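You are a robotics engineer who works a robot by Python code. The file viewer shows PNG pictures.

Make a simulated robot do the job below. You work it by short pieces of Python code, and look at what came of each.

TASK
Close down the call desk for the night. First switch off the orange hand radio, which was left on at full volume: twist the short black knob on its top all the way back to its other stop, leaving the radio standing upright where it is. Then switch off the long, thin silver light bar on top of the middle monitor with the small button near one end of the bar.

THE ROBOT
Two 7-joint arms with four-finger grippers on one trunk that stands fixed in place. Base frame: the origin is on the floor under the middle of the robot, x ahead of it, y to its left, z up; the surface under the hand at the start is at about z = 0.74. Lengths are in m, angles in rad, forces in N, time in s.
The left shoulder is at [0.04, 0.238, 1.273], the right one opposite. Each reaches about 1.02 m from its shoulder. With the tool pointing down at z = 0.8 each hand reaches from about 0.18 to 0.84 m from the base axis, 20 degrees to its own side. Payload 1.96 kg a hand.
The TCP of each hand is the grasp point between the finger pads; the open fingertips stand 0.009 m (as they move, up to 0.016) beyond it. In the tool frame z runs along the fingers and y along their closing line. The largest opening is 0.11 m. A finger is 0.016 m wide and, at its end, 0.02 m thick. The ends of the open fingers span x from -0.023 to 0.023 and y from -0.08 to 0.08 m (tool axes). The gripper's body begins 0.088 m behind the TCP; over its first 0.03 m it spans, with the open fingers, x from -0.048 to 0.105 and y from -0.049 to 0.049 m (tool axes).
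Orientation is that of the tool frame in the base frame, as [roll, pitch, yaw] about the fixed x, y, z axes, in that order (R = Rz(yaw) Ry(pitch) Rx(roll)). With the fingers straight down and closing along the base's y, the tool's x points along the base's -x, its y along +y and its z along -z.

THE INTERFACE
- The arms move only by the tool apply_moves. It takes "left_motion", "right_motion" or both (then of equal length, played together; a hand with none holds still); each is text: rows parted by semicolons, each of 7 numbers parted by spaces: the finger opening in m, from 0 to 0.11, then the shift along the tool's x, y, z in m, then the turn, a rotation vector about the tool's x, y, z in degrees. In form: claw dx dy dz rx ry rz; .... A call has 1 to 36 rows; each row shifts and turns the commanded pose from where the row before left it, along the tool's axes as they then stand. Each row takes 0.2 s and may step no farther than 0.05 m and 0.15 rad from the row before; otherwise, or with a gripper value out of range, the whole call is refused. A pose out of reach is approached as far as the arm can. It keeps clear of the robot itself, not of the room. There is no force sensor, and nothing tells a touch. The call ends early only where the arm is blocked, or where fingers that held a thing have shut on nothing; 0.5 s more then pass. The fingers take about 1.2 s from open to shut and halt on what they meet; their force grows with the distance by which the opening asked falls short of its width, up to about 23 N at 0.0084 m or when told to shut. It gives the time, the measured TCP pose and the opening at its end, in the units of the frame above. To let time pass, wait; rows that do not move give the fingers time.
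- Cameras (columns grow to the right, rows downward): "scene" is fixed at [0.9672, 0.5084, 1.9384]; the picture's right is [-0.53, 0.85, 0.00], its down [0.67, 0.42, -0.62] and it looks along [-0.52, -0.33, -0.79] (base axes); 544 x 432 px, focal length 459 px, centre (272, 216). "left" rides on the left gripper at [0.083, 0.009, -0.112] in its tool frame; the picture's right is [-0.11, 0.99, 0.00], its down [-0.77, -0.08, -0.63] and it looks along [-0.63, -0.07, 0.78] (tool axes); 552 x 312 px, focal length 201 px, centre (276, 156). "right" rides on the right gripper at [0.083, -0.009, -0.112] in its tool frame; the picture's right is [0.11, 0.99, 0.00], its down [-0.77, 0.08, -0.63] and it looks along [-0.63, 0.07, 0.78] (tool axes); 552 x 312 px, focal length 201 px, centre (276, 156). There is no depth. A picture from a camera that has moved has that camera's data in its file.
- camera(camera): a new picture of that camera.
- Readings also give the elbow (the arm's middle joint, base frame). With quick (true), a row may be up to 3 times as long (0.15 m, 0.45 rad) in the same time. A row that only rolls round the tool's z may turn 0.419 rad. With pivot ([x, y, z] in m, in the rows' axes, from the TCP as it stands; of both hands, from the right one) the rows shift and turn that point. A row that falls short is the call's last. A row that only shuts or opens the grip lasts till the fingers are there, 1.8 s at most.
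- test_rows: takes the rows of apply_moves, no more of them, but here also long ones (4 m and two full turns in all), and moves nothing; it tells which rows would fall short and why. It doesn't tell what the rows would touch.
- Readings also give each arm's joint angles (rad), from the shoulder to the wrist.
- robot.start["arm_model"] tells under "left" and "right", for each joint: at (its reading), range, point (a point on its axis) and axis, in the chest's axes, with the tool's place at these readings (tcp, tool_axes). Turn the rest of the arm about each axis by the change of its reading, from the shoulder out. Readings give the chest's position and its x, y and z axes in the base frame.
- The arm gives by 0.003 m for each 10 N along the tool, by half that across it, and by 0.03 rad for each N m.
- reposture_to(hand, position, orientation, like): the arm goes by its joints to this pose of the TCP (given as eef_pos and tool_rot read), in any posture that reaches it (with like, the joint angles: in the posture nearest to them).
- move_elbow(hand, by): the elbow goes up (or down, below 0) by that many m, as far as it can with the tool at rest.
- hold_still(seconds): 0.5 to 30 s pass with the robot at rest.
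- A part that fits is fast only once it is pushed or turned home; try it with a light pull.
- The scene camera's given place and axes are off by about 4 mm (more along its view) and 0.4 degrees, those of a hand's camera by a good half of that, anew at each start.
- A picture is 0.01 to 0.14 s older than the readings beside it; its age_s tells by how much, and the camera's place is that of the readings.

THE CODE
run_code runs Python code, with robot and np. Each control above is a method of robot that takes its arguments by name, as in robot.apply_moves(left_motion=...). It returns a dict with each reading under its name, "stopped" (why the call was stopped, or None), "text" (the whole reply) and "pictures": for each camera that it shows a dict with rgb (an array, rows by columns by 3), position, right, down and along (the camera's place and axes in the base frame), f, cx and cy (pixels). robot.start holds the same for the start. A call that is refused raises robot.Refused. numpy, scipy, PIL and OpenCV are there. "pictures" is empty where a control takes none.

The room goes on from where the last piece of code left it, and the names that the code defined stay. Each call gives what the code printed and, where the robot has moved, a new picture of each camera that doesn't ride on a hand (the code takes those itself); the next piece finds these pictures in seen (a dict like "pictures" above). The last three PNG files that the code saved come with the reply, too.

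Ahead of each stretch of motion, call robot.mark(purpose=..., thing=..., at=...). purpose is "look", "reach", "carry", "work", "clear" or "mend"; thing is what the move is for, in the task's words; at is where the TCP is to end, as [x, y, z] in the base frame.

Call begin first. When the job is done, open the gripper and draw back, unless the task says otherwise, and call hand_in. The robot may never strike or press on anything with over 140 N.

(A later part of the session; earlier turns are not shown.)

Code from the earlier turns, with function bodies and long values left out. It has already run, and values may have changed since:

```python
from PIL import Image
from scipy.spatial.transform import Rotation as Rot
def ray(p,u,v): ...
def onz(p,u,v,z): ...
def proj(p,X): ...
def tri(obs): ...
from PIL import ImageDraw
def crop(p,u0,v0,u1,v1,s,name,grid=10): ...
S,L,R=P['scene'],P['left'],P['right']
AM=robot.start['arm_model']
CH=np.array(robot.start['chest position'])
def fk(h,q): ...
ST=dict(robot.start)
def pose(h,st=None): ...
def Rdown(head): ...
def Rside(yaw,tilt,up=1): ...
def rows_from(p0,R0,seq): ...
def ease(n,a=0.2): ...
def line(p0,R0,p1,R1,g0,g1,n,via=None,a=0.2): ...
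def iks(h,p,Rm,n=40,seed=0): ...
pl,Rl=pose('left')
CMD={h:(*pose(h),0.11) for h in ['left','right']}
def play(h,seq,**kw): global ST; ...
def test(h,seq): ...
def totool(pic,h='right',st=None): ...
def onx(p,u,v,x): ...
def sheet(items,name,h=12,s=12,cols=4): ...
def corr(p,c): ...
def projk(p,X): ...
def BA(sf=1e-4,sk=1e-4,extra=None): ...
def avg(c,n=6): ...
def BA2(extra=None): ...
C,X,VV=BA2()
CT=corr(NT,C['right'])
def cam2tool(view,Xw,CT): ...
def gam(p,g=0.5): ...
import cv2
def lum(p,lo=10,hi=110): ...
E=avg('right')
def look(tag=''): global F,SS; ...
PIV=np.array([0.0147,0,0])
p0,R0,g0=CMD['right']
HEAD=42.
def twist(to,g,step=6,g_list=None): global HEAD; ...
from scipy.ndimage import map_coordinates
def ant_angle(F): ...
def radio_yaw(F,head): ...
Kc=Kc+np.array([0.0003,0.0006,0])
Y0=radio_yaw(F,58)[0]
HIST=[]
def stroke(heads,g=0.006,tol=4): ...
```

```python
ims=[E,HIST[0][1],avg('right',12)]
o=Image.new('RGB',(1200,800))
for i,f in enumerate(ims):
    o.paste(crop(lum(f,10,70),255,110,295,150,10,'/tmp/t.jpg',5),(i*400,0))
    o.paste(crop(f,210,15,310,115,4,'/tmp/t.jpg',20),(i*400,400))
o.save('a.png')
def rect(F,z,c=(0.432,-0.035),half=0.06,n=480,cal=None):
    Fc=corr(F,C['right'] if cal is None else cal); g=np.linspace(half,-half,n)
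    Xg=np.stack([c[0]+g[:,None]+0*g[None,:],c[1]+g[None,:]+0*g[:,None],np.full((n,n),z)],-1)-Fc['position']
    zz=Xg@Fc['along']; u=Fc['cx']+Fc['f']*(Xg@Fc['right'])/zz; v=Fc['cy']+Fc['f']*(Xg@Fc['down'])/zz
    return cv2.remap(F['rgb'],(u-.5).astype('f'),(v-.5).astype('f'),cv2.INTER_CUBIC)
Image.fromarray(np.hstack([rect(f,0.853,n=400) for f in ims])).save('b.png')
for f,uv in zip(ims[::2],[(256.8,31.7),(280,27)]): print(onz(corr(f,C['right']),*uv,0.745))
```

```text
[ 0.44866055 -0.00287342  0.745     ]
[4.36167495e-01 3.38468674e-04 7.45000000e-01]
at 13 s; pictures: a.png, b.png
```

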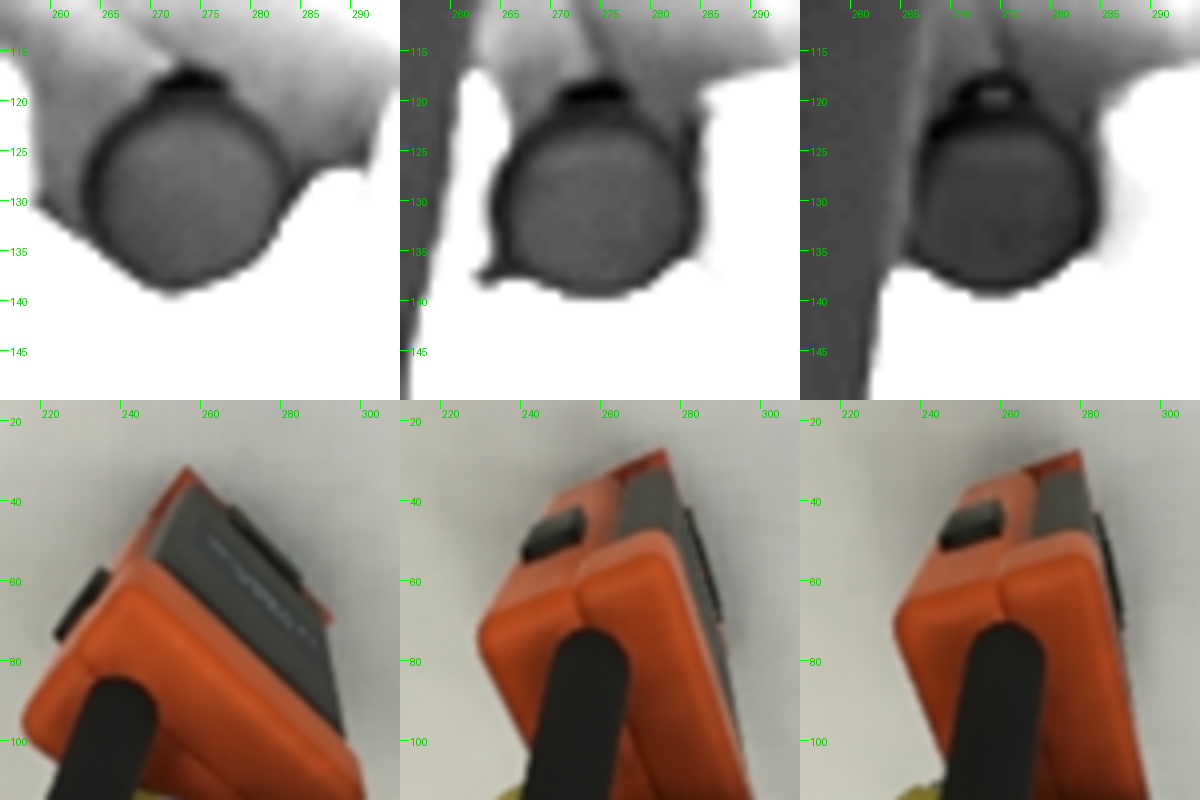

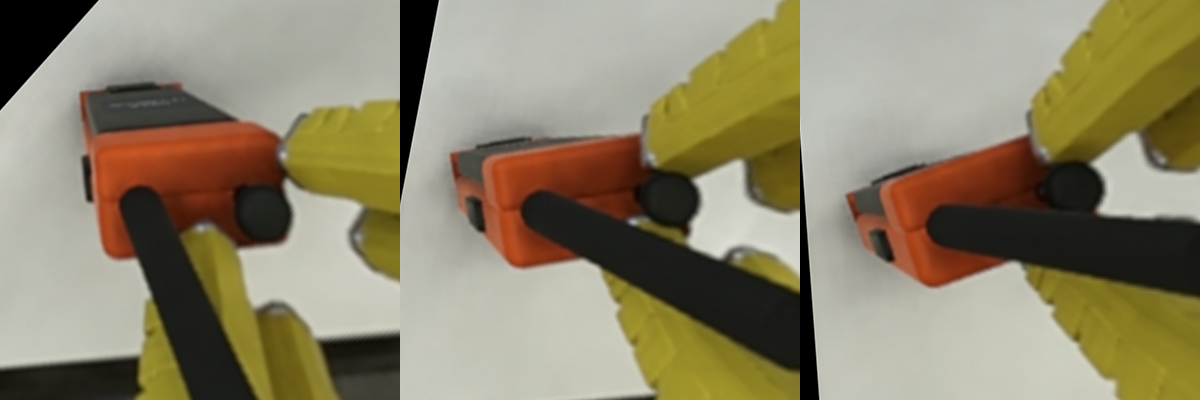

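```python
crop(S,228,268,312,320,12,'a.png'); crop(R,303,60,373,95,14,'b.png')
F88=ims[2]
Sc=VV['S']; Rc=VV['R']
for uv in [(242,277),(236,287),(301,298),(296,308)]: print(onz(Sc,*uv,0.78))
for uv in [(313,70),(311.5,81),(362,75),(360,85)]: print(onz(Rc,*uv,0.78))
print('ptt',tri([(corr(SS,C['scene']),222.7,247.8),(corr(F88,C['right']),253,45.5)]))
ax=109.
Kw=np.array([0.435,-0.0464,0])
u=np.array([np.cos(np.radians(ax)),np.sin(np.radians(ax)),0])
G=Kw+0.024*u; G[2]=0.80; RG=Rside(ax-180,26)
pre=G-0.075*RG[:,2]
print(G,pre)
s=line(pl,Rl,pre,RG,.11,.07,28,via=[0.30,0.25,1.05])+line(pre,RG,G,RG,.07,.06,5)
test('left',s)
for q in iks('left',G,RG,40): print(np.round(q,2),np.round(fk('left',q)[2][3],2))
```

```text
[0.45055287 0.08327431 0.78      ]
[0.48623849 0.08701088 0.78      ]
[0.4192545  0.25996994 0.78      ]
[0.4528642 0.2633662 0.78     ]
[0.43539068 0.06507334 0.78      ]
[0.47337823 0.07389905 0.78      ]
[0.40659973 0.24447295 0.78      ]
[0.44129198 0.25587625 0.78      ]
ptt (array([ 0.41500801, -0.00613661,  0.8143573 ]), [array([0.1, 0. ]), array([0.2, 0.3])])
[ 0.42718636 -0.02370755  0.8       ] [0.40523996 0.04002943 0.83287784]
left hand would fall short: row 22, 23, 24, 25, 26, 27, 28, 29, 30, 31, 32, 33 (row 22: joint 2, 3 at its end (1 is at the shoulder); short by 0.009 m and 0.017 rad; another posture of the arm reaches the last pose)
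[ 0.8   0.68 -1.7   1.97  0.02 -0.32 -2.18] [0.3  0.49 1.02]
[ 0.55  0.67 -1.36  1.97  0.7  -0.4  -2.95] [0.24 0.49 0.96]
[ 0.12  0.45 -0.72  1.97 -2.38  0.87 -0.86] [0.12 0.41 0.87]
[ 0.48  0.65 -1.26  1.97 -2.54  0.45 -0.19] [0.22 0.48 0.95]
[ 0.54  0.66 -1.34  1.97  0.73 -0.41 -2.99] [0.24 0.49 0.96]
[-0.1   0.   -0.19  1.97 -2.64  1.51 -1.49] [0.03 0.23 0.83]
[-0.1  -0.4   0.19  1.97  1.42 -2.03  2.43] [0.03 0.07 0.86]
[ 1.14  0.57 -2.17  1.97  2.2   0.51  1.72] [0.38 0.46 1.09]
[ 0.85  0.67 -1.77  1.97  2.85  0.32  0.99] [0.31 0.49 1.03]
[ 0.93  0.65 -1.87  1.97 -0.33 -0.35 -1.74] [0.33 0.48 1.04]
[ 1.08  0.6  -2.09  1.97  2.29  0.46  1.62] [0.37 0.46 1.08]
[ 0.98  0.64 -1.95  1.97  2.49  0.38  1.39] [0.35 0.48 1.06]
[ 0.54  0.67 -1.34  1.97  0.73 -0.41 -2.98] [0.24 0.49 0.96]
at 13 s; pictures: scene, a.png, b.png
```

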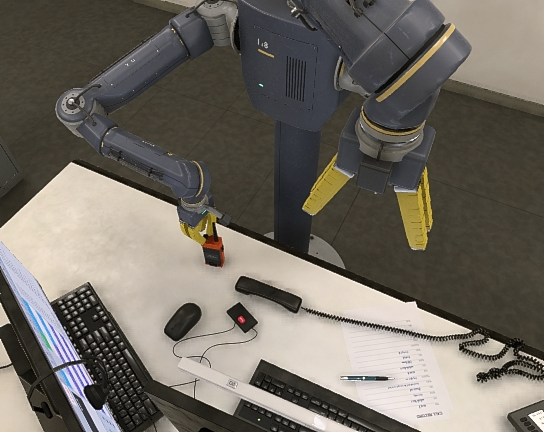

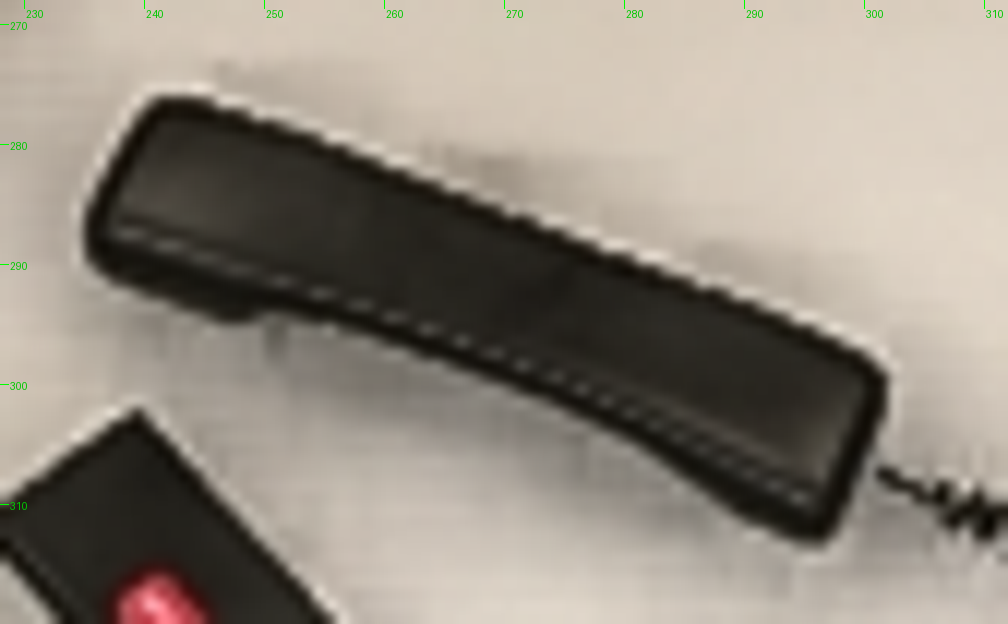

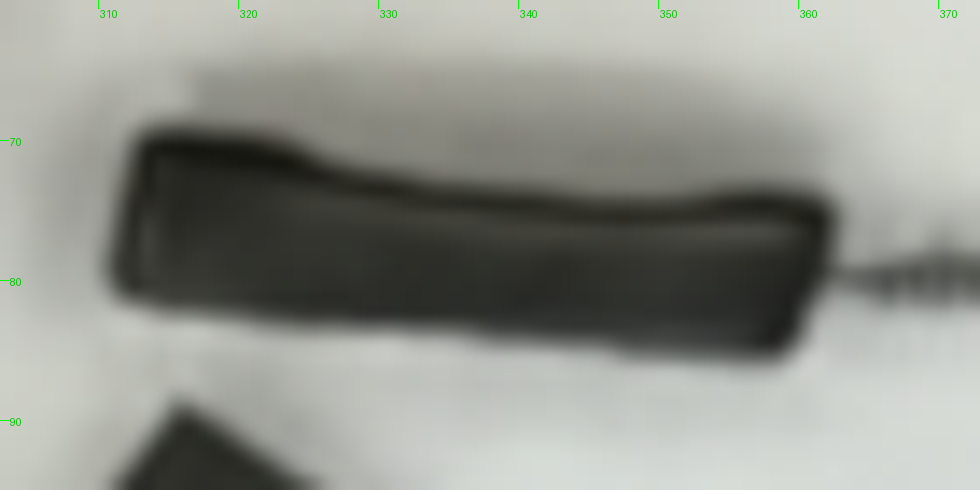

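```python
W=np.array([0.34,0.12,0.93]); RW=Rside(-62,34)
def line2(p0,R0,p1,R1,g0,g1,n,via,pw=1.0):
    rv=Rot.from_matrix(R0.T@R1).as_rotvec(); seq=[]
    for s in ease(n):
        p=(1-s)**2*p0+2*s*(1-s)*np.array(via)+s*s*p1
        seq.append((p,R0@Rot.from_rotvec(rv*s**pw).as_matrix(),g0+(g1-g0)*s))
    return seq
for via in ([0.47,0.27,1.2],[0.5,0.15,1.35],[0.55,0.12,1.45],[0.55,0.2,1.15]):
  for pw in (1,):
    s=line2(pl,Rl,W,RW,.11,.08,24,via,pw)+line(W,RW,G,RG,.08,.06,10,via=pre)
    print(via,pw,end=' '); test('left',s)
q0=np.array(ST['left_joint angles'])
for q in iks('left',W,RW,24):
    path=np.array([fk('left',q0+(q-q0)*t)[0] for t in np.linspace(0,1,21)])
    d=(W-pl)/np.linalg.norm(W-pl); dev=np.linalg.norm(np.cross(path-pl,d),axis=1).max()
    print(np.round(q,2),np.round(fk('left',q)[2][3],2),round(dev,2),round(np.linalg.norm(q-q0),2),np.round(path[10],2))
```

```text
[0.47, 0.27, 1.2] 1 left hand would fall short: row 20, 21, 22, 24, 27, 28, 29, 30, 31, 32, 33, 34 (row 20: joint 3, 4 at its end (1 is at the shoulder); short by 0.03 m and 0.087 rad; another posture of the arm reaches the last pose)
[0.5, 0.15, 1.35] 1 left hand would fall short: row 12, 13, 14, 32, 33, 34 (row 12: the arm would meet the robot's body; short by 0.024 m and 0.07 rad; another posture of the arm reaches the last pose)
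[0.55, 0.12, 1.45] 1 left hand would fall short: row 11, 12, 13, 14, 15 (row 11: the arm would meet the robot's body; short by 0.008 m and 0.017 rad; another posture of the arm reaches the last pose)
[0.55, 0.2, 1.15] 1 left hand would fall short: row 21, 22, 23, 26, 27, 28, 29, 30, 31, 32, 33, 34 (row 21: joint 2, 3, 4 at its end (1 is at the shoulder); short by 0.015 m and 0.052 rad; another posture of the arm reaches the last pose)
at 13 s; pictures: scene
```

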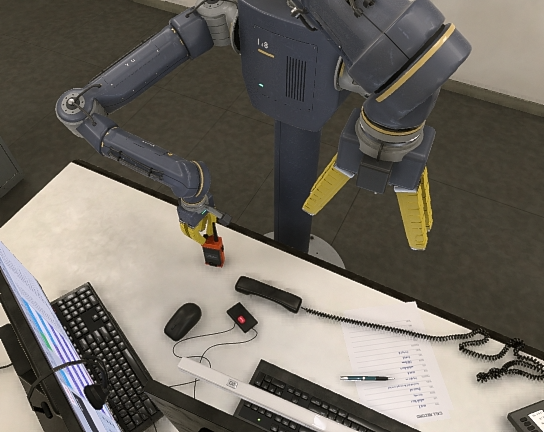

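```python
Lc=VV['L']
print('R mon bottom outer',tri([(Lc,56,73),(Rc,182,125)]))
print('green',tri([(Lc,119,149),(Rc,251,212.5),(Sc,45,340)]))
print('bar btn',tri([(Sc,232.3,383.6),(Lc,236.5,161.3)]))
print('bar left end',tri([(Lc,453,135),(Rc,511,258)]))
print('bar right end',onz(Sc,181,361,1.235))
W=np.array([0.385,0.065,0.865]); RW=Rside(-67,28)
for via in ([0.6,0.1,1.45],[0.62,0.15,1.4],[0.65,0.1,1.3],[0.58,0.05,1.4]):
  for pw in (1,1.6):
    s=line2(pl,Rl,W,RW,.11,.08,27,via,pw)+line(W,RW,G,RG,.08,.06,7,via=pre)
    print(via,pw,end=' '); test('left',s)
for q in iks('left',W,RW,30):
    path=np.array([fk('left',q0+(q-q0)*t)[0] for t in np.linspace(0,1,21)])
    d=(W-pl)/np.linalg.norm(W-pl); dev=np.linalg.norm(np.cross(path-pl,d),axis=1).max()
    print(np.round(q,2),np.round(fk('left',q)[2][3],2),round(dev,2),round(np.linalg.norm(q-q0),2),np.round(path[10],2))
```

```text
R mon bottom outer (array([ 0.77275352, -0.38828399,  0.80216106]), [array([-0.1,  0.1]), array([ 0. , -0.1])])
green (array([ 0.90162983, -0.04852496,  1.08419508]), [array([ 0., -0.]), array([-0.3,  0.2]), array([0.6, 0.1])])
bar btn (array([0.81217138, 0.33981298, 1.23159483]), [array([0.3, 0.3]), array([-0.3,  0. ])])
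bar left end (array([0.71869403, 0.78455429, 1.23783989]), [array([ 1.5, -1.4]), array([-1.2,  0.5])])
bar right end [0.82644802 0.25326576 1.235     ]
[0.6, 0.1, 1.45] 1 left hand would fall short: row 12, 13, 14, 15, 16, 17, 18 (row 12: the arm would meet the robot's body; short by 0.006 m and 0.017 rad; another posture of the arm reaches the last pose)
[0.6, 0.1, 1.45] 1.6 left hand would fall short: row 10, 11, 12, 13, 14, 15, 16 (row 10: the arm would meet the robot's body; short by 0.012 m and 0.035 rad; another posture of the arm reaches the last pose)
[0.62, 0.15, 1.4] 1 left hand would fall short: row 14, 15, 16, 17, 18 (row 14: the arm would meet the robot's body; short by 0.018 m and 0.052 rad; another posture of the arm reaches the last pose)
[0.62, 0.15, 1.4] 1.6 left hand would fall short: row 11, 12, 13, 14, 15, 16 (row 11: the arm would meet the robot's body; short by 0.016 m and 0.052 rad; another posture of the arm reaches the last pose)
[0.65, 0.1, 1.3] 1 left hand would fall short: row 12, 13, 14, 15, 16, 17 (row 12: the arm would meet the robot's body; short by 0.011 m and 0.035 rad; another posture of the arm reaches the last pose)
[0.65, 0.1, 1.3] 1.6 left hand would fall short: row 9, 10, 11, 12, 13, 14, 15 (row 9: the arm would meet the robot's body; short by 0.007 m and 0.017 rad; another posture of the arm reaches the last pose)
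[0.58, 0.05, 1.4] 1 left hand would fall short: row 11, 12, 13, 14, 15, 16 (row 11: the arm would meet the robot's body; short by 0.029 m and 0.087 rad; another posture of the arm reaches the last pose)
[0.58, 0.05, 1.4] 1.6 left hand would fall short: row 9, 10, 11, 12, 13, 14, 15 (row 9: the arm would meet the robot's body; short by 0.029 m and 0.07 rad; another posture of the arm reaches the last pose)
[ 0.51  0.92 -1.3   2.27 -2.81  0.5   0.17] [0.19 0.57 1.02] 0.49 5.14 [0.27 0.63 1.71]
[ 0.33  0.88 -1.06  2.27  0.83 -0.6  -2.98] [0.15 0.56 0.99] 0.41 5.98 [0.51 0.79 1.52]
[ 0.39  0.9  -1.15  2.27 -2.68  0.56 -0.03] [0.17 0.57 1.  ] 0.49 5.09 [0.29 0.67 1.68]
[-0.19 -0.02  0.05  2.27  1.57 -1.88  2.78] [-0.01  0.23  0.83] 0.39 5.47 [0.64 0.59 1.03]
[ 1.44  0.66 -2.56  2.27  2.03  0.83  1.79] [0.4  0.49 1.2 ] 0.58 7.09 [0.38 0.25 2.  ]
[ 0.14  0.78 -0.81  2.27 -2.49  0.75 -0.43] [0.11 0.53 0.95] 0.48 5.08 [0.34 0.74 1.59]
at 13 s; pictures: scene
```

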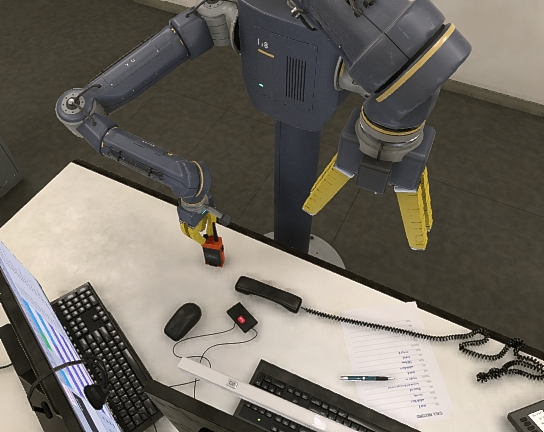

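```python
import time
def ttxt(h,seq):
    p0,R0,g0=CMD[h]; return robot.test_rows(**{h+'_motion':rows_from(p0,R0,seq)})['text']
t0=time.time()
for via in ([0.6,0.3,1.3],[0.6,0.3,1.0],[0.6,0.42,1.0],[0.65,0.22,1.1],[0.5,0.42,1.0],[0.68,0.3,0.9],[0.6,0.22,1.3]):
  for pw in (0.5,1,2):
    s=line2(pl,Rl,W,RW,.11,.08,29,via,pw)+line(W,RW,G,RG,.08,.06,7,via=pre)
    print(via,pw,ttxt('left',s)[:230])
print(time.time()-t0)
```

```text
[0.6, 0.3, 1.3] 0.5 left hand would fall short: row 25, 26, 27, 28, 29, 30, 31, 32, 33, 34, 35, 36 (row 25: joint 2, 3 at its end (1 is at the shoulder); short by 0.026 m and 0.035 rad; another posture of the arm reaches the last pose)
[0.6, 0.3, 1.3] 1 left hand would fall short: row 25, 26, 27, 28, 30, 31, 32, 33, 34, 35, 36 (row 25: joint 2, 3 at its end (1 is at the shoulder); short by 0.028 m and 0.052 rad; another posture of the arm reaches the last pose)
[0.6, 0.3, 1.3] 2 left hand would fall short: row 17, 18, 33, 34, 35, 36 (row 17: the arm would meet the robot's body; short by 0.026 m and 0.087 rad; another posture of the arm reaches the last pose)
[0.6, 0.3, 1.0] 0.5 left hand would fall short: row 25, 26, 27, 28, 29, 30, 31, 32, 33, 34, 35, 36 (row 25: joint 2, 3 at its end (1 is at the shoulder); short by 0.016 m and 0.017 rad; another posture of the arm reaches the last pose)
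[0.6, 0.3, 1.0] 1 left hand would fall short: row 25, 26, 27, 28, 29, 30, 31, 32, 33, 34, 35, 36 (row 25: joint 2, 3 at its end (1 is at the shoulder); short by 0.017 m and 0.052 rad; another posture of the arm reaches the last pose)
[0.6, 0.3, 1.0] 2 left hand would fall short: row 24, 25, 26, 27, 28, 30, 31, 32, 33, 34, 35, 36 (row 24: joint 2, 3 at its end (1 is at the shoulder); short by 0.005 m and 0.017 rad; another posture of the arm reaches the last pose)
[0.6, 0.42, 1.0] 0.5 left hand would fall short: row 26, 27, 28, 29, 30, 31, 32, 33, 34, 35, 36 (row 26: joint 2, 3 at its end (1 is at the shoulder); short by 0.017 m and 0.017 rad; another posture of the arm reaches the last pose)
[0.6, 0.42, 1.0] 1 left hand would fall short: row 26, 27, 28, 29, 30, 31, 32, 33, 34, 35, 36 (row 26: joint 2, 3 at its end (1 is at the shoulder); short by 0.017 m and 0.035 rad; another posture of the arm reaches the last pose)
[0.6, 0.42, 1.0] 2 left hand would fall short: row 26, 27, 28, 29, 30, 31, 32, 33, 34, 35, 36 (row 26: joint 2, 3 at its end (1 is at the shoulder); short by 0.02 m and 0.087 rad; another posture of the arm reaches the last pose)
[0.65, 0.22, 1.1] 0.5 left hand would fall short: row 24, 25, 26, 27, 28, 29, 30, 31, 32, 33, 34, 35, 36 (row 24: joint 2, 3 at its end (1 is at the shoulder); short by 0.021 m and 0.035 rad; another posture of the arm reaches the last pose)
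[0.65, 0.22, 1.1] 1 left hand would fall short: row 23, 24, 25, 26, 27, 29, 30, 31, 32, 33, 34, 35, 36 (row 23: the arm would meet the robot's body; short by 0.007 m and 0.017 rad; another posture of the arm reaches the last pose)
[0.65, 0.22, 1.1] 2 left hand would fall short: row 12, 13, 14, 15, 36 (row 12: the arm would meet the robot's body; short by 0.007 m and 0.017 rad; another posture of the arm reaches the last pose)
[0.5, 0.42, 1.0] 0.5 left hand would fall short: row 26, 27, 28, 29, 30, 31, 32, 33, 34, 35, 36 (row 26: joint 2, 3 at its end (1 is at the shoulder); short by 0.016 m and 0.017 rad; another posture of the arm reaches the last pose)
[0.5, 0.42, 1.0] 1 left hand would fall short: row 26, 27, 28, 29, 30, 31, 32, 33, 34, 35, 36 (row 26: joint 2, 3 at its end (1 is at the shoulder); short by 0.017 m and 0.035 rad; another posture of the arm reaches the last pose)
[0.5, 0.42, 1.0] 2 left hand would fall short: row 26, 27, 28, 29, 30, 31, 32, 33, 34, 35, 36 (row 26: joint 2, 3 at its end (1 is at the shoulder); short by 0.02 m and 0.087 rad; another posture of the arm reaches the last pose)
[0.68, 0.3, 0.9] 0.5 left hand would fall short: row 25, 26, 27, 28, 29, 30, 31, 32, 33, 34, 35, 36 (row 25: joint 2, 3 at its end (1 is at the shoulder); short by 0.013 m and 0.017 rad; another posture of the arm reaches the last pose)
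[0.68, 0.3, 0.9] 1 left hand would fall short: row 25, 26, 27, 28, 29, 31, 32, 33, 34, 35, 36 (row 25: joint 2, 3 at its end (1 is at the shoulder); short by 0.014 m and 0.035 rad; another posture of the arm reaches the last pose)
[0.68, 0.3, 0.9] 2 left hand would fall short: row 25, 26, 27, 28, 30, 31, 32, 33, 34, 35, 36 (row 25: joint 2, 3 at its end (1 is at the shoulder); short by 0.024 m and 0.122 rad; another posture of the arm reaches the last pose)
[0.6, 0.22, 1.3] 0.5 left hand would fall short: row 23, 24, 25, 26, 27, 28, 29, 30, 31, 32, 33, 34, 35, 36 (row 23: the arm would meet the robot's body; short by 0.014 m and 0.017 rad; another posture of the arm reaches the last pose)
[0.6, 0.22, 1.3] 1 left hand would fall short: row 22, 23, 25, 26, 30, 31, 32, 33, 34, 35, 36 (row 22: the arm would meet the robot's body; short by 0.024 m and 0.052 rad; another posture of the arm reaches the last pose)
[0.6, 0.22, 1.3] 2 left hand would fall short: row 12, 13, 14, 15, 16, 17 (row 12: the arm would meet the robot's body; short by 0.016 m and 0.035 rad; another posture of the arm reaches the last pose)
12.406851053237915
at 13 s; pictures: scene
```

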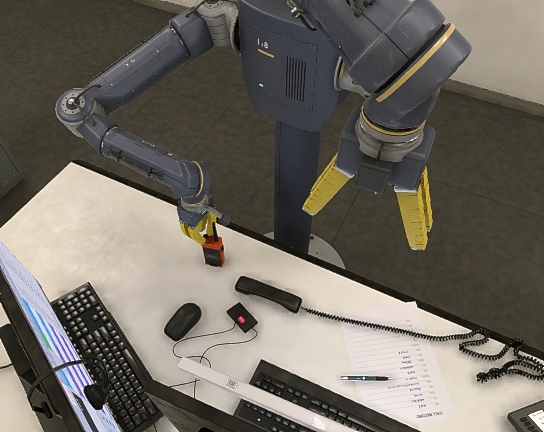

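```python
rg=np.array(AM['left']['range'])
def mkfk(h):
    m=AM[h]; Pn=np.array(m['point']); Ax=np.array(m['axis']); Ax/=np.linalg.norm(Ax,axis=1)[:,None]; at=np.array(m['at']); tcp=np.array(m['tcp']); TA=np.array(m['tool_axes']).T
    Ks=[np.array([[0,-a[2],a[1]],[a[2],0,-a[0]],[-a[1],a[0],0]]) for a in Ax]
    def f(Q):
        Q=np.atleast_2d(Q); n=len(Q); Rm=np.tile(np.eye(3),(n,1,1)); t=np.zeros((n,3)); pts=[]; axs=[]
        for i in range(7):
            pts.append(Rm@Pn[i]+t+CH); axs.append(Rm@Ax[i]); d=(Q[:,i]-at[i])[:,None,None]
            Ri=np.eye(3)+np.sin(d)*Ks[i]+(1-np.cos(d))*(Ks[i]@Ks[i])
            t=t+np.einsum('nij,nj->ni',Rm,Pn[i]-Ri@Pn[i]); Rm=Rm@Ri
        return Rm@tcp+t+CH,Rm@TA,np.stack(pts,1),np.stack(axs,1)
    return f
FKL=mkfk('left')
def track(q,seq):
    q=q.copy(); out=[]
    for p,Rm,g in seq:
        for it in range(4):
            a,b,pts,axs=[x[0] for x in FKL(q)]
            J=np.r_[np.cross(axs,a-pts).T,0.3*axs.T]; e=np.r_[p-a,0.3*Rot.from_matrix(Rm@b.T).as_rotvec()]
            q+=J.T@np.linalg.solve(J@J.T+1e-5*np.eye(6),e)
        out.append(q.copy())
    return np.array(out)
from scipy.optimize import minimize
T=np.linspace(0,1,21)[:,None]
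def cost(q,show=False):
    a,b,pts,_=FKL(q0+(q-q0)*T)
    d=a[-1]-a[0]; d/=np.linalg.norm(d); dev=np.linalg.norm(np.cross(a-a[0],d),axis=1).max()
    ln=np.linalg.norm(np.diff(a,axis=0),axis=1).sum(); rest=np.linalg.norm(a[-1]-W)
    rr=Rot.from_matrix(b); rl=(rr[:-1].inv()*rr[1:]).magnitude().sum(); rrest=Rot.from_matrix(b[-1].T@RW).magnitude()
    c=ln+1.3*rest+0.15*(rl+1.3*rrest)+10*max(0,dev-0.12)+10*max(0,a[:,0].max()-0.64)+10*max(0,0.98-a[:,2].min())+10*max(0,0.2-a[:,1].min())
    if show: print(np.round(q,2),'c',round(c,2),'dev',round(dev,2),'len',round(ln,2),round(rest,2),'rot',round(rl,2),round(rrest,2),np.round(a[-1],2),np.round(a[10],2))
    return c
rng=np.random.default_rng(1); sols=[]
bd=[(lo+.2,hi-.2) for lo,hi in rg]; bd[2]=(-2,0.2); bd[1]=(0.05,1.5)
for i in range(14):
    x0=np.array([0.4,0.4,-0.3,1.8,*rng.uniform(-2.5,2.5,3)])
    r_=minimize(cost,x0,bounds=bd,method='SLSQP',options=dict(maxiter=80)); sols.append((r_.fun,r_.x))
for c,q in sorted(sols,key=lambda t:t[0]):
    cost(q,True); a,b,_,_=FKL(q)
    tr=track(q,line(a[0],b[0],W,RW,0,0,20)+line(W,RW,G,RG,0,0,5)); print('    ->',np.round(tr[-1],2),'margin',np.round(np.minimum(tr-rg[:,0],rg[:,1]-tr).min(0),2))
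```

```text
[ 0.99  0.05  0.2   1.41 -0.11 -2.66  1.12] c 1.85 dev 0.11 len 0.41 0.58 rot 1.7 2.18 [0.64 0.51 1.14] [0.58 0.57 1.28]
    -> [ 1.19 -0.85  2.26  1.97  0.57 -2.51  1.31] margin [ 1.56 -0.45  0.08  0.23  2.25 -0.01  1.53]
[ 1.16  0.05  0.2   1.24 -0.34 -2.66  0.62] c 1.86 dev 0.11 len 0.34 0.64 rot 1.49 2.38 [0.64 0.52 1.24] [0.57 0.57 1.33]
    -> [ 1.3  -0.78  2.42  1.97  0.4  -2.4   1.11] margin [ 1.5  -0.38  0.01  0.23  2.34  0.01  1.71]
[ 1.16  0.05  0.2   1.29 -0.29 -2.66  0.56] c 1.86 dev 0.11 len 0.34 0.64 rot 1.46 2.38 [0.64 0.52 1.24] [0.57 0.57 1.33]
    -> [ 1.3  -0.78  2.42  1.97  0.4  -2.4   1.11] margin [ 1.5  -0.38  0.01  0.23  2.37  0.01  1.74]
[ 1.1   0.05  0.2   1.41 -0.49 -2.66  0.41] c 1.87 dev 0.1 len 0.34 0.63 rot 1.57 2.4 [0.59 0.52 1.25] [0.54 0.58 1.32]
    -> [ 1.33 -0.75  2.48  1.97  0.34 -2.36  1.04] margin [ 1.47 -0.35 -0.02  0.23  2.18  0.04  1.79]
[ 0.88  0.05  0.2   1.78 -1.1  -2.66 -0.64] c 1.87 dev 0.12 len 0.44 0.56 rot 1.59 2.37 [0.4  0.47 1.26] [0.43 0.58 1.3 ]
    -> [ 1.43 -0.63  2.68  1.97  0.1  -2.18  0.77] margin [ 1.36 -0.23 -0.14  0.24  1.64  0.01  2.03]
[ 1.14  0.05  0.2   1.47 -0.12 -2.66  1.6 ] c 1.88 dev 0.11 len 0.35 0.64 rot 2.02 2.0 [0.64 0.51 1.25] [0.56 0.57 1.32]
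    -> [ 1.12 -0.88  2.14  1.97  0.69 -2.58  1.44] margin [ 1.58 -0.48  0.11  0.16  2.13 -0.12  1.28]
[ 0.57  0.05  0.2   1.55 -1.01 -2.66 -0.36] c 1.92 dev 0.12 len 0.49 0.49 rot 1.92 2.61 [0.44 0.49 1.1 ] [0.47 0.58 1.23]
    -> [ 1.42 -0.65  2.65  1.97  0.13 -2.21  0.8 ] margin [ 1.44 -0.24 -0.12  0.24  1.71 -0.05  1.87]
[ 1.89  0.52  0.2   0.42  0.51 -2.66  1.29] c 1.98 dev 0.1 len 0.36 0.86 rot 1.12 1.65 [0.64 0.7  1.39] [0.62 0.61 1.51]
    -> [ 1.13 -0.88  2.16  1.97  0.67 -2.57  1.42] margin [ 1.14 -0.48  0.1   0.19  2.15 -0.48  1.4 ]
[ 1.99  0.82 -0.25  0.45  2.29 -2.66  2.8 ] c 2.04 dev 0.12 len 0.41 0.9 rot 2.52 0.46 [0.62 0.63 1.52] [0.64 0.62 1.63]
    -> [-0.08 -0.48  0.28  1.97  1.43 -2.13  2.41] margin [ 1.   -0.08  2.24  0.13  0.27  0.16 -0.36]
[ 1.64  0.87 -0.11  0.86  2.14 -2.66 -2.58] c 2.31 dev 0.12 len 0.44 0.86 rot 4.01 0.78 [0.63 0.66 1.43] [0.63 0.69 1.52]
    -> [ 0.12 -0.78  0.72  1.97  1.41 -2.54 -3.97] margin [ 1.09 -0.38  1.85  0.13  0.48  0.18 -0.97]
[ 1.1   0.05 -0.8   1.42 -0.53 -2.66 -0.84] c 2.33 dev 0.11 len 0.68 0.57 rot 2.4 2.81 [0.64 0.21 1.35] [0.49 0.56 1.5 ]
    -> [ 1.14  0.57 -2.17  1.97 -0.69 -0.52 -1.15] margin [1.69 0.47 0.26 0.01 2.18 0.21 1.76]
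[ 0.75  0.05  0.03  2.02 -0.77 -0.08 -1.56] c 2.77 dev 0.12 len 1.0 0.7 rot 3.27 1.92 [0.61 0.28 1.49] [0.57 0.75 1.37]
    -> [ 0.89  0.66 -1.81  1.97 -0.22 -0.33 -1.88] margin [1.31 0.49 0.69 0.16 2.11 2.4  1.12]
[ 0.7   0.21  0.2   2.05 -0.26 -0.17 -2.01] c 2.81 dev 0.12 len 1.0 0.73 rot 3.22 1.96 [0.6  0.41 1.47] [0.57 0.79 1.3 ]
    -> [ 0.77  0.68 -1.66  1.97  0.12 -0.32 -2.29] margin [1.11 0.64 0.91 0.15 2.62 2.42 0.71]
[0.66 0.37 0.05 2.05 1.62 0.08 0.91] c 4.11 dev 0.14 len 1.07 0.7 rot 4.83 2.23 [0.59 0.35 1.47] [0.65 0.79 1.45]
    -> [ 0.63  0.68 -1.47  1.97  3.48  0.35  0.22] margin [ 1.37  0.84  1.09 -0.06 -0.61  2.11  2.28]
at 13 s; pictures: none, as the robot has not moved
```

```python
Kc=Kc+np.array([0,0,-0.0016])
seq=[(Kc-Rdown(a)@PIV,Rdown(a),0.006) for a in (88,89,92,95)]; HEAD=95
r=play('right',seq); look(); print(radio_yaw(F,95))
```

```text
stopped None t 14.5 pos [ 0.4362 -0.062   0.8714] err [-0.0011  0.0002  0.001 ] roterr [ 0.35 -0.    0.17] gap 0.0133 q [1.309, 0.449, -1.759, 2.063, -2.443, 1.705, -0.518] elbow [0.4378, -0.4024, 1.1577]
(np.float64(114.4), np.float64(0.8))
at 15 s; pictures: scene, b.png, a.png
```

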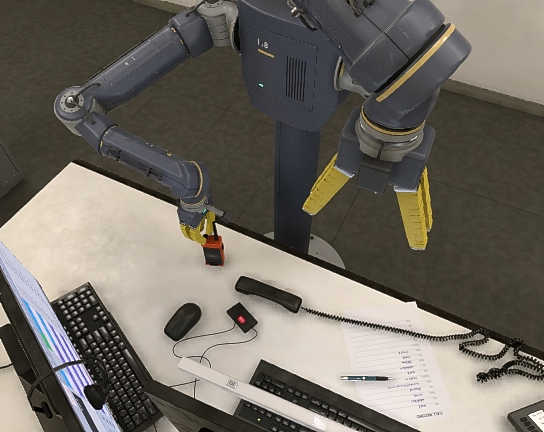

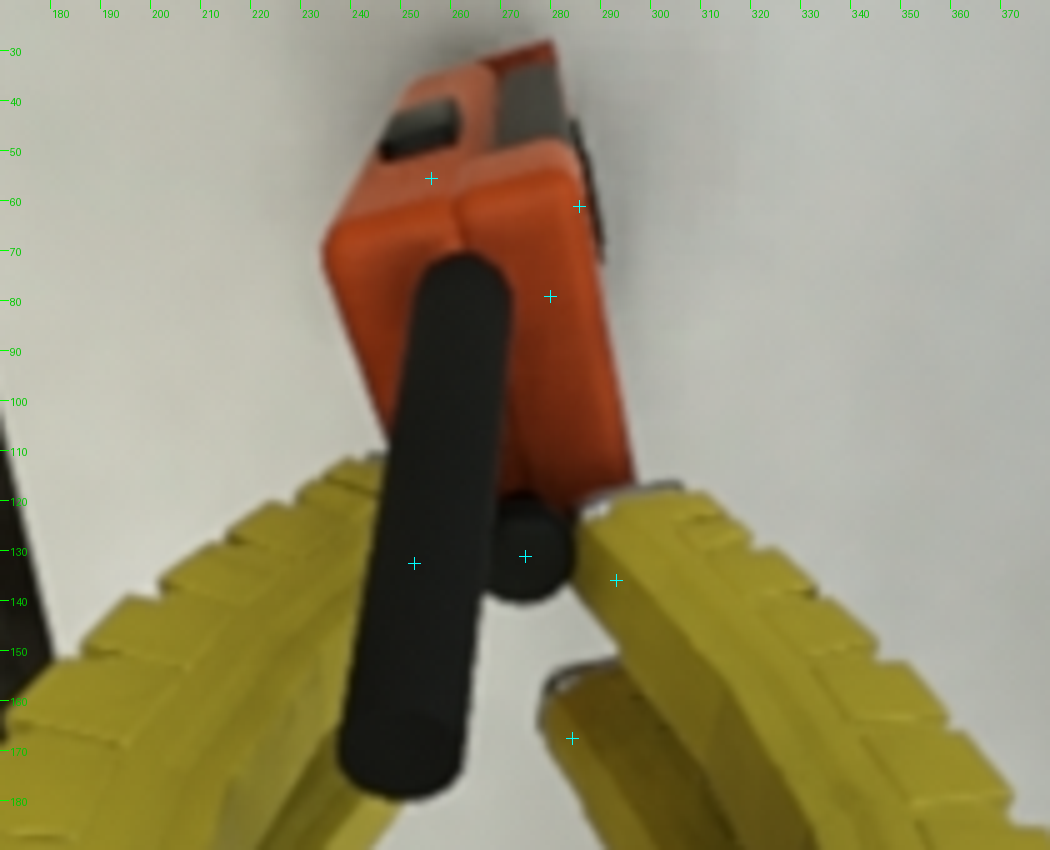

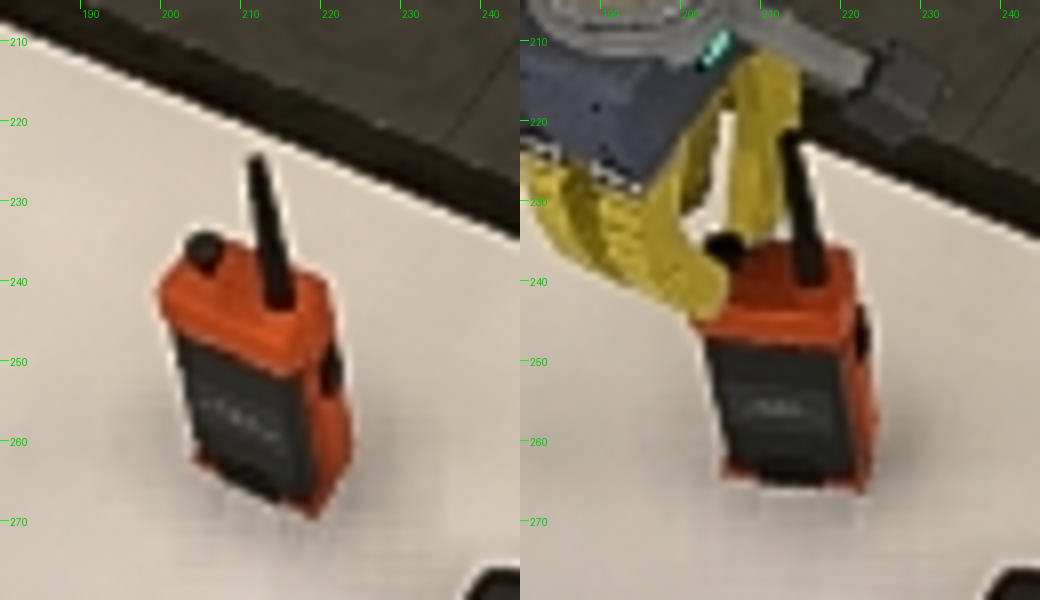

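```python
robot.mark(purpose='look',thing='orange hand radio',at=[float(v) for v in Kc+np.array([0,0,.003])-Rdown(160)@PIV])
p0,R0,g0=CMD['right']
r=play('right',[(p0,R0,0.024)])
Fo=avg('right',4); print(radio_yaw(Fo,95))
Kc=Kc+np.array([0,0,0.003])
r=twist(160,0.024,step=8.2); look(); print(radio_yaw(F,160))
F160=avg('right',12); crop(F160,240,20,330,120,10,'c.png')
```

```text
stopped None t 15.3 pos [ 0.4373 -0.0608  0.871 ] err [0.     0.0014 0.0006] roterr [0.46 0.01 0.17] gap 0.0259 q [1.311, 0.45, -1.758, 2.063, -2.442, 1.705, -0.52] elbow [0.436, -0.4003, 1.1603]
(np.float64(118.2), np.float64(0.8))
stopped None t 17.4 pos [ 0.4497 -0.0528  0.8735] err [-0.0001 -0.0002  0.0001] roterr [ 0.01  0.12 -0.03] gap 0.0259 q [1.478, 0.384, -1.951, 2.021, -2.264, 1.47, -1.518] elbow [0.4602, -0.3778, 1.2204]
(np.float64(95.9), np.float64(0.86))
at 17 s; pictures: scene, b.png, a.png, c.png
```

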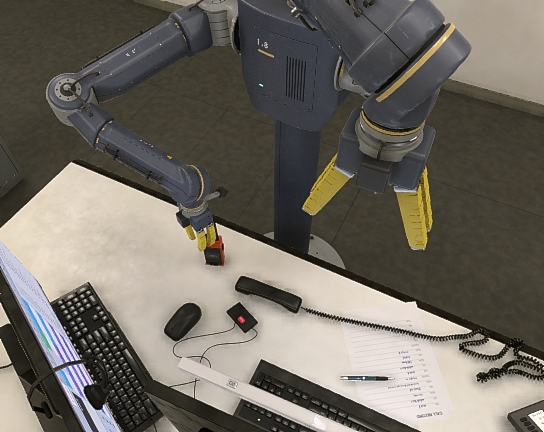

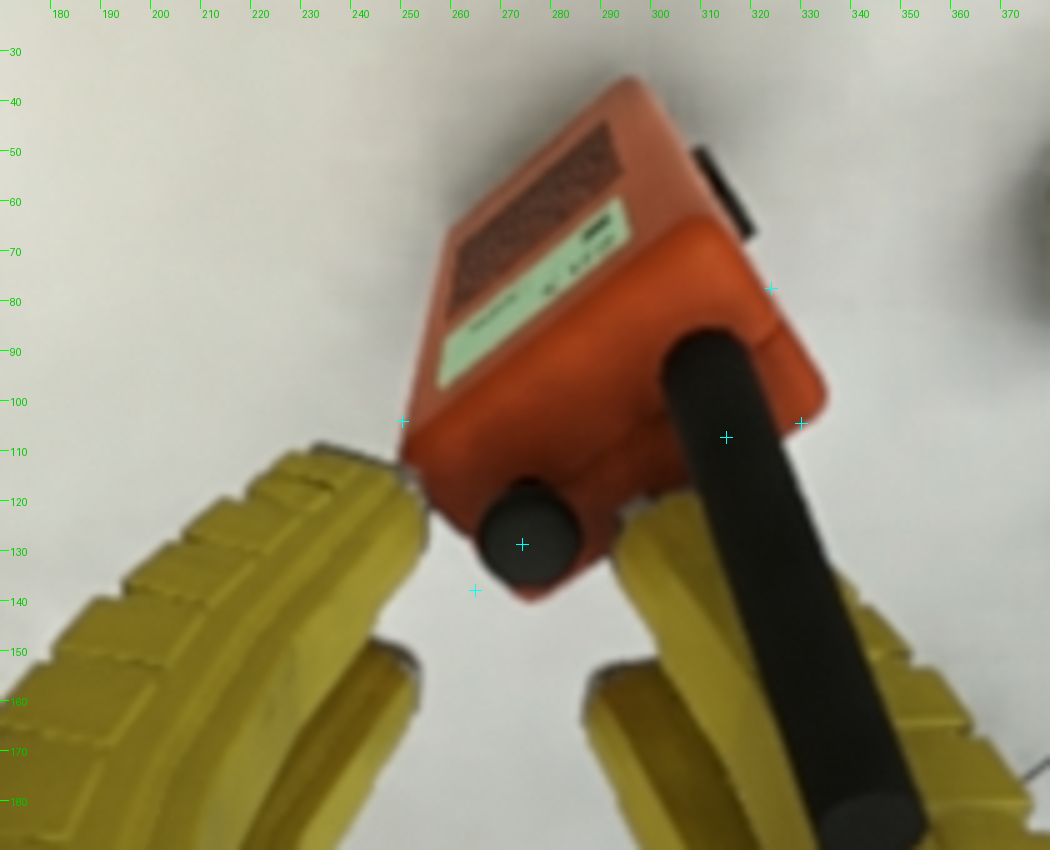

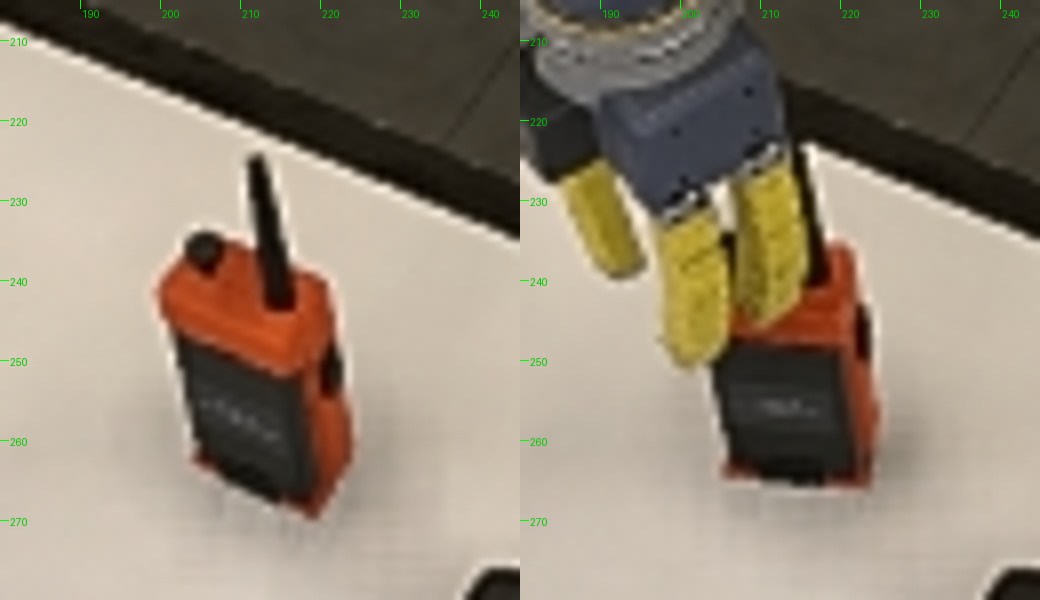

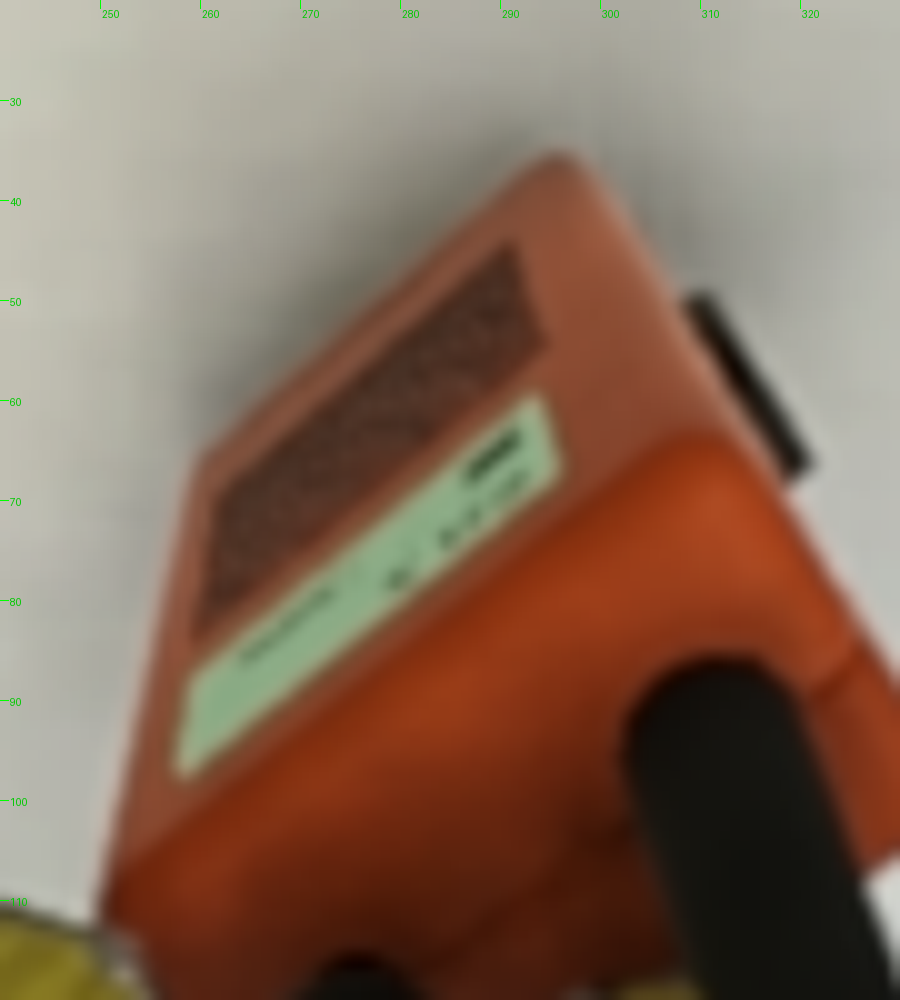

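```python
Fc=corr(F160,C['right']); Foc=corr(Fo,C['right'])
k=onz(Fc,275.8,127.7,0.869); ab=onz(Fc,311.5,94,0.856); print(k,ab,np.degrees(np.arctan2(*(ab-k)[1::-1])))
b1=onz(Fc,296.5,34,0.745); b2=onz(Fc,259.7,66,0.745); print(b1,b2,np.degrees(np.arctan2(*(b1-b2)[1::-1])))
t1=onz(Fc,311.5,61.5,0.851); t2=onz(Fc,249.5,110,0.851); t3=onz(Fc,336.5,101,0.851); t4=onz(Fc,276,141.5,0.851); print(t1,t2,t3,t4,np.degrees(np.arctan2(*(t1-t2)[1::-1])),np.degrees(np.arctan2(*(t3-t4)[1::-1])))
def plane(F,Fc,o,ex,ey,w,h,ppm):
    a=np.arange(int(w*ppm))/ppm; b=np.arange(int(h*ppm))/ppm
    Xg=o+a[None,:,None]*ex+b[:,None,None]*ey-Fc['position']; zz=Xg@Fc['along']
    u=Fc['cx']+Fc['f']*(Xg@Fc['right'])/zz; v=Fc['cy']+Fc['f']*(Xg@Fc['down'])/zz
    return cv2.remap(F['rgb'],(u-.5).astype('f'),(v-.5).astype('f'),cv2.INTER_LANCZOS4)
ex=(t2-t1)/np.linalg.norm(t2-t1)
Image.fromarray(plane(F160,Fc,t1-0.005*ex,ex,np.array([0,0,-1.]),.065,.115,7000)).save('a.png')
crop(Fo,200,15,340,185,6,'b.png')
```

```text
[ 0.43417765 -0.04527123  0.869     ] [ 0.42173104 -0.01708306  0.856     ] 113.82407179371233
[ 0.40077908 -0.01453854  0.745     ] [ 0.42198085 -0.0611341   0.745     ] 114.46634338540056
[ 0.40247184 -0.01387407  0.851     ] [ 0.42508271 -0.06323908  0.851     ] [4.33386860e-01 2.90278138e-04 8.51000000e-01] [ 0.45747284 -0.05077478  0.851     ] 114.60940400327564 115.25195909217399
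at 17 s; pictures: a.png, b.png
```

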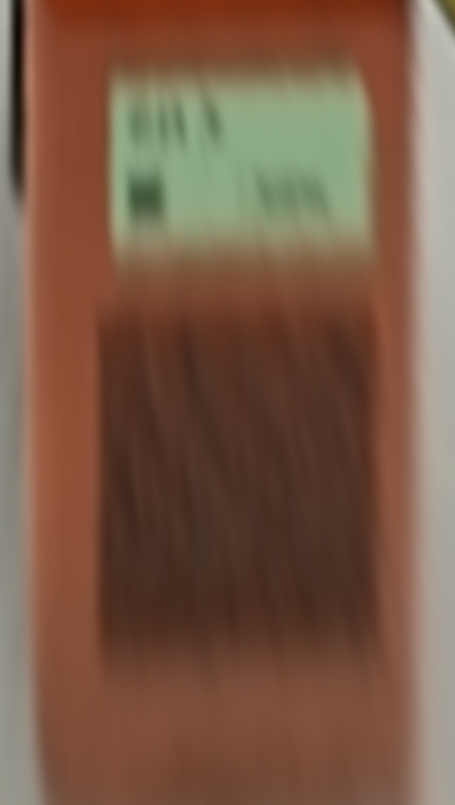

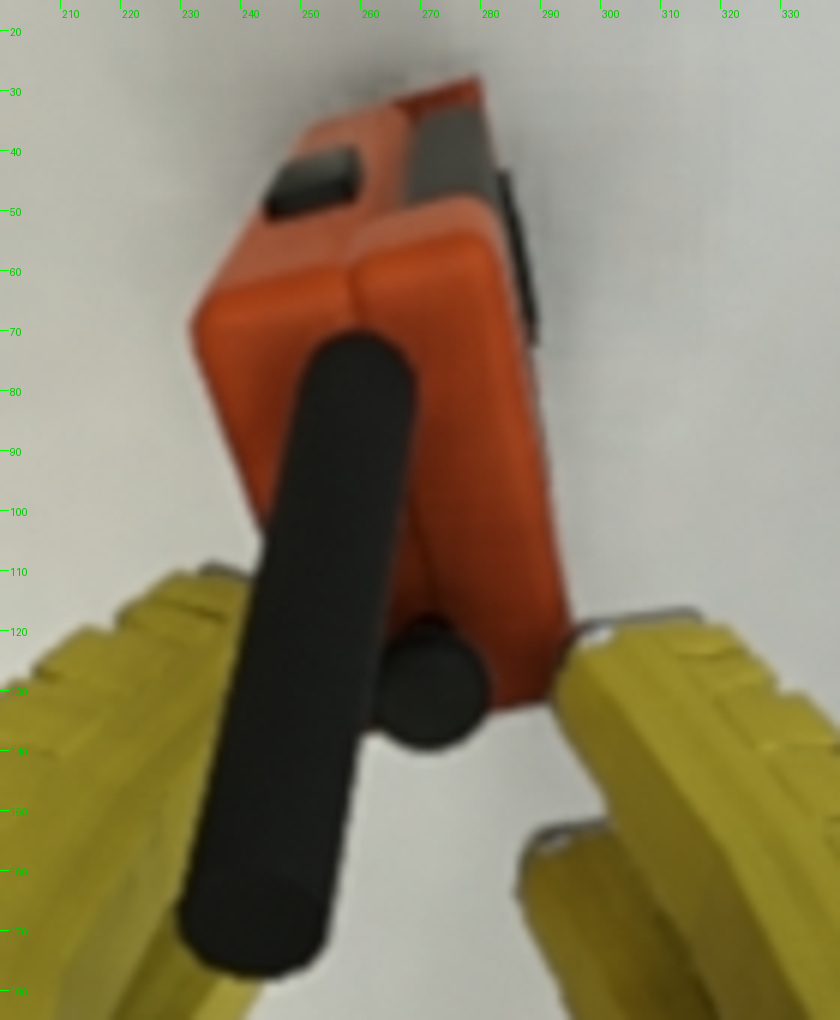

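```python
import re
ax=114.6; u=np.array([np.cos(np.radians(ax)),np.sin(np.radians(ax)),0]); RC=np.array([0.4296,-0.0319,0])
G=RC+0.007*u; G[2]=0.80; RG=Rside(ax-180,26)
pre=G-0.075*RG[:,2]
def cub(p0,R0,p1,R1,g0,g1,n,v1,v2,pw=1.,bump=np.zeros(3)):
    rv=Rot.from_matrix(R0.T@R1).as_rotvec(); seq=[]
    for s in ease(n):
        p=(1-s)**3*p0+3*s*(1-s)**2*np.array(v1)+3*s*s*(1-s)*np.array(v2)+s**3*p1
        seq.append((p,Rot.from_rotvec(np.array(bump)*4*s*(1-s)).as_matrix()@R0@Rot.from_rotvec(rv*s**pw).as_matrix(),g0+(g1-g0)*s))
    return seq
RES=[]; rng=np.random.default_rng(3); t0=time.time()
while time.time()-t0<50:
    v1=rng.uniform([0.45,0.05,1.2],[0.72,0.42,1.55]); v2=rng.uniform([0.36,0.05,0.9],[0.62,0.3,1.25]); pw=rng.uniform(.7,2.2); bump=rng.normal(size=3)*0.4
    s=cub(pl,Rl,pre,RG,.11,.07,32,v1,v2,pw,bump)+line(pre,RG,G,RG,.07,.06,4)
    t=ttxt('left',s); m=re.search(r'row ([\d, ]+) \(',t); n=len(m.group(1).split(',')) if m else 0
    RES.append((n,v1,v2,pw,bump,t))
RES.sort(key=lambda r:r[0]); print(len(RES))
for r_ in RES[:12]: print(r_[0],np.round(r_[1],2),np.round(r_[2],2),round(r_[3],2),np.round(r_[4],2),r_[5][:170])
```

```text
71
5 [0.58 0.36 1.54] [0.54 0.1  1.09] 1.76 [-0.32 -0.32  0.55] left hand would fall short: row 18, 19, 20, 21, 22 (row 18: the arm would meet the robot's body; short by 0.029 m and 0.07 rad; another posture of the arm reaches the las
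5 [0.61 0.09 1.35] [0.46 0.23 0.93] 0.95 [-0.12 -0.18  0.19] left hand would fall short: row 12, 13, 14, 35, 36 (row 12: the arm would meet the robot's body; short by 0.021 m and 0.052 rad; another posture of the arm reaches the la
5 [0.67 0.19 1.26] [0.52 0.12 0.92] 2.2 [-0.28 -0.02  0.22] left hand would fall short: row 12, 13, 14, 15, 16 (row 12: the arm would meet the robot's body; short by 0.019 m and 0.035 rad; another posture of the arm reaches the la
5 [0.45 0.21 1.35] [0.5  0.08 1.07] 1.15 [-0.29 -0.12  0.3 ] left hand would fall short: row 15, 16, 17, 18, 19 (row 15: the arm would meet the robot's body; short by 0.013 m and 0.035 rad; another posture of the arm reaches the la
5 [0.53 0.11 1.46] [0.54 0.13 1.21] 0.9 [-0.06 -0.95  0.3 ] left hand would fall short: row 9, 10, 11, 12, 13 (row 9: the arm would meet the robot's body; short by 0.009 m and 0.035 rad; another posture of the arm reaches the last
6 [0.66 0.2  1.21] [0.5  0.1  1.16] 1.28 [-0.04  0.22  0.09] left hand would fall short: row 15, 16, 17, 18, 19, 20 (row 15: the arm would meet the robot's body; short by 0.011 m and 0.035 rad; another posture of the arm reaches th
6 [0.56 0.15 1.45] [0.44 0.14 1.17] 1.44 [-0.11 -0.06  0.32] left hand would fall short: row 11, 12, 13, 14, 15, 16 (row 11: the arm would meet the robot's body; short by 0.009 m and 0.035 rad; another posture of the arm reaches th
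6 [0.46 0.25 1.5 ] [0.53 0.21 1.04] 1.23 [ 0.3  -0.7   0.26] left hand would fall short: row 9, 10, 11, 12, 13, 14 (row 9: the arm would meet the robot's body; short by 0.02 m and 0.07 rad; another posture of the arm reaches the la
6 [0.65 0.22 1.42] [0.53 0.14 1.13] 1.57 [-0.32 -0.02  0.92] left hand would fall short: row 14, 15, 16, 17, 18, 19 (row 14: the arm would meet the robot's body; short by 0.009 m and 0.035 rad; another posture of the arm reaches th
6 [0.64 0.16 1.24] [0.38 0.25 0.91] 0.78 [0.27 0.1  0.3 ] left hand would fall short: row 12, 13, 14, 15, 16, 36 (row 12: the arm would meet the robot's body; short by 0.03 m and 0.087 rad; another posture of the arm reaches the
6 [0.61 0.32 1.42] [0.55 0.12 1.03] 1.1 [ 0.22 -0.19 -0.15] left hand would fall short: row 14, 15, 16, 17, 18, 19 (row 14: the arm would meet the robot's body; short by 0.026 m and 0.052 rad; another posture of the arm reaches th
6 [0.58 0.3  1.24] [0.55 0.09 1.24] 1.77 [-0.19 -0.09  0.24] left hand would fall short: row 15, 16, 17, 18, 19, 20 (row 15: the arm would meet the robot's body; short by 0.015 m and 0.052 rad; another posture of the arm reaches th
at 17 s; pictures: scene
```

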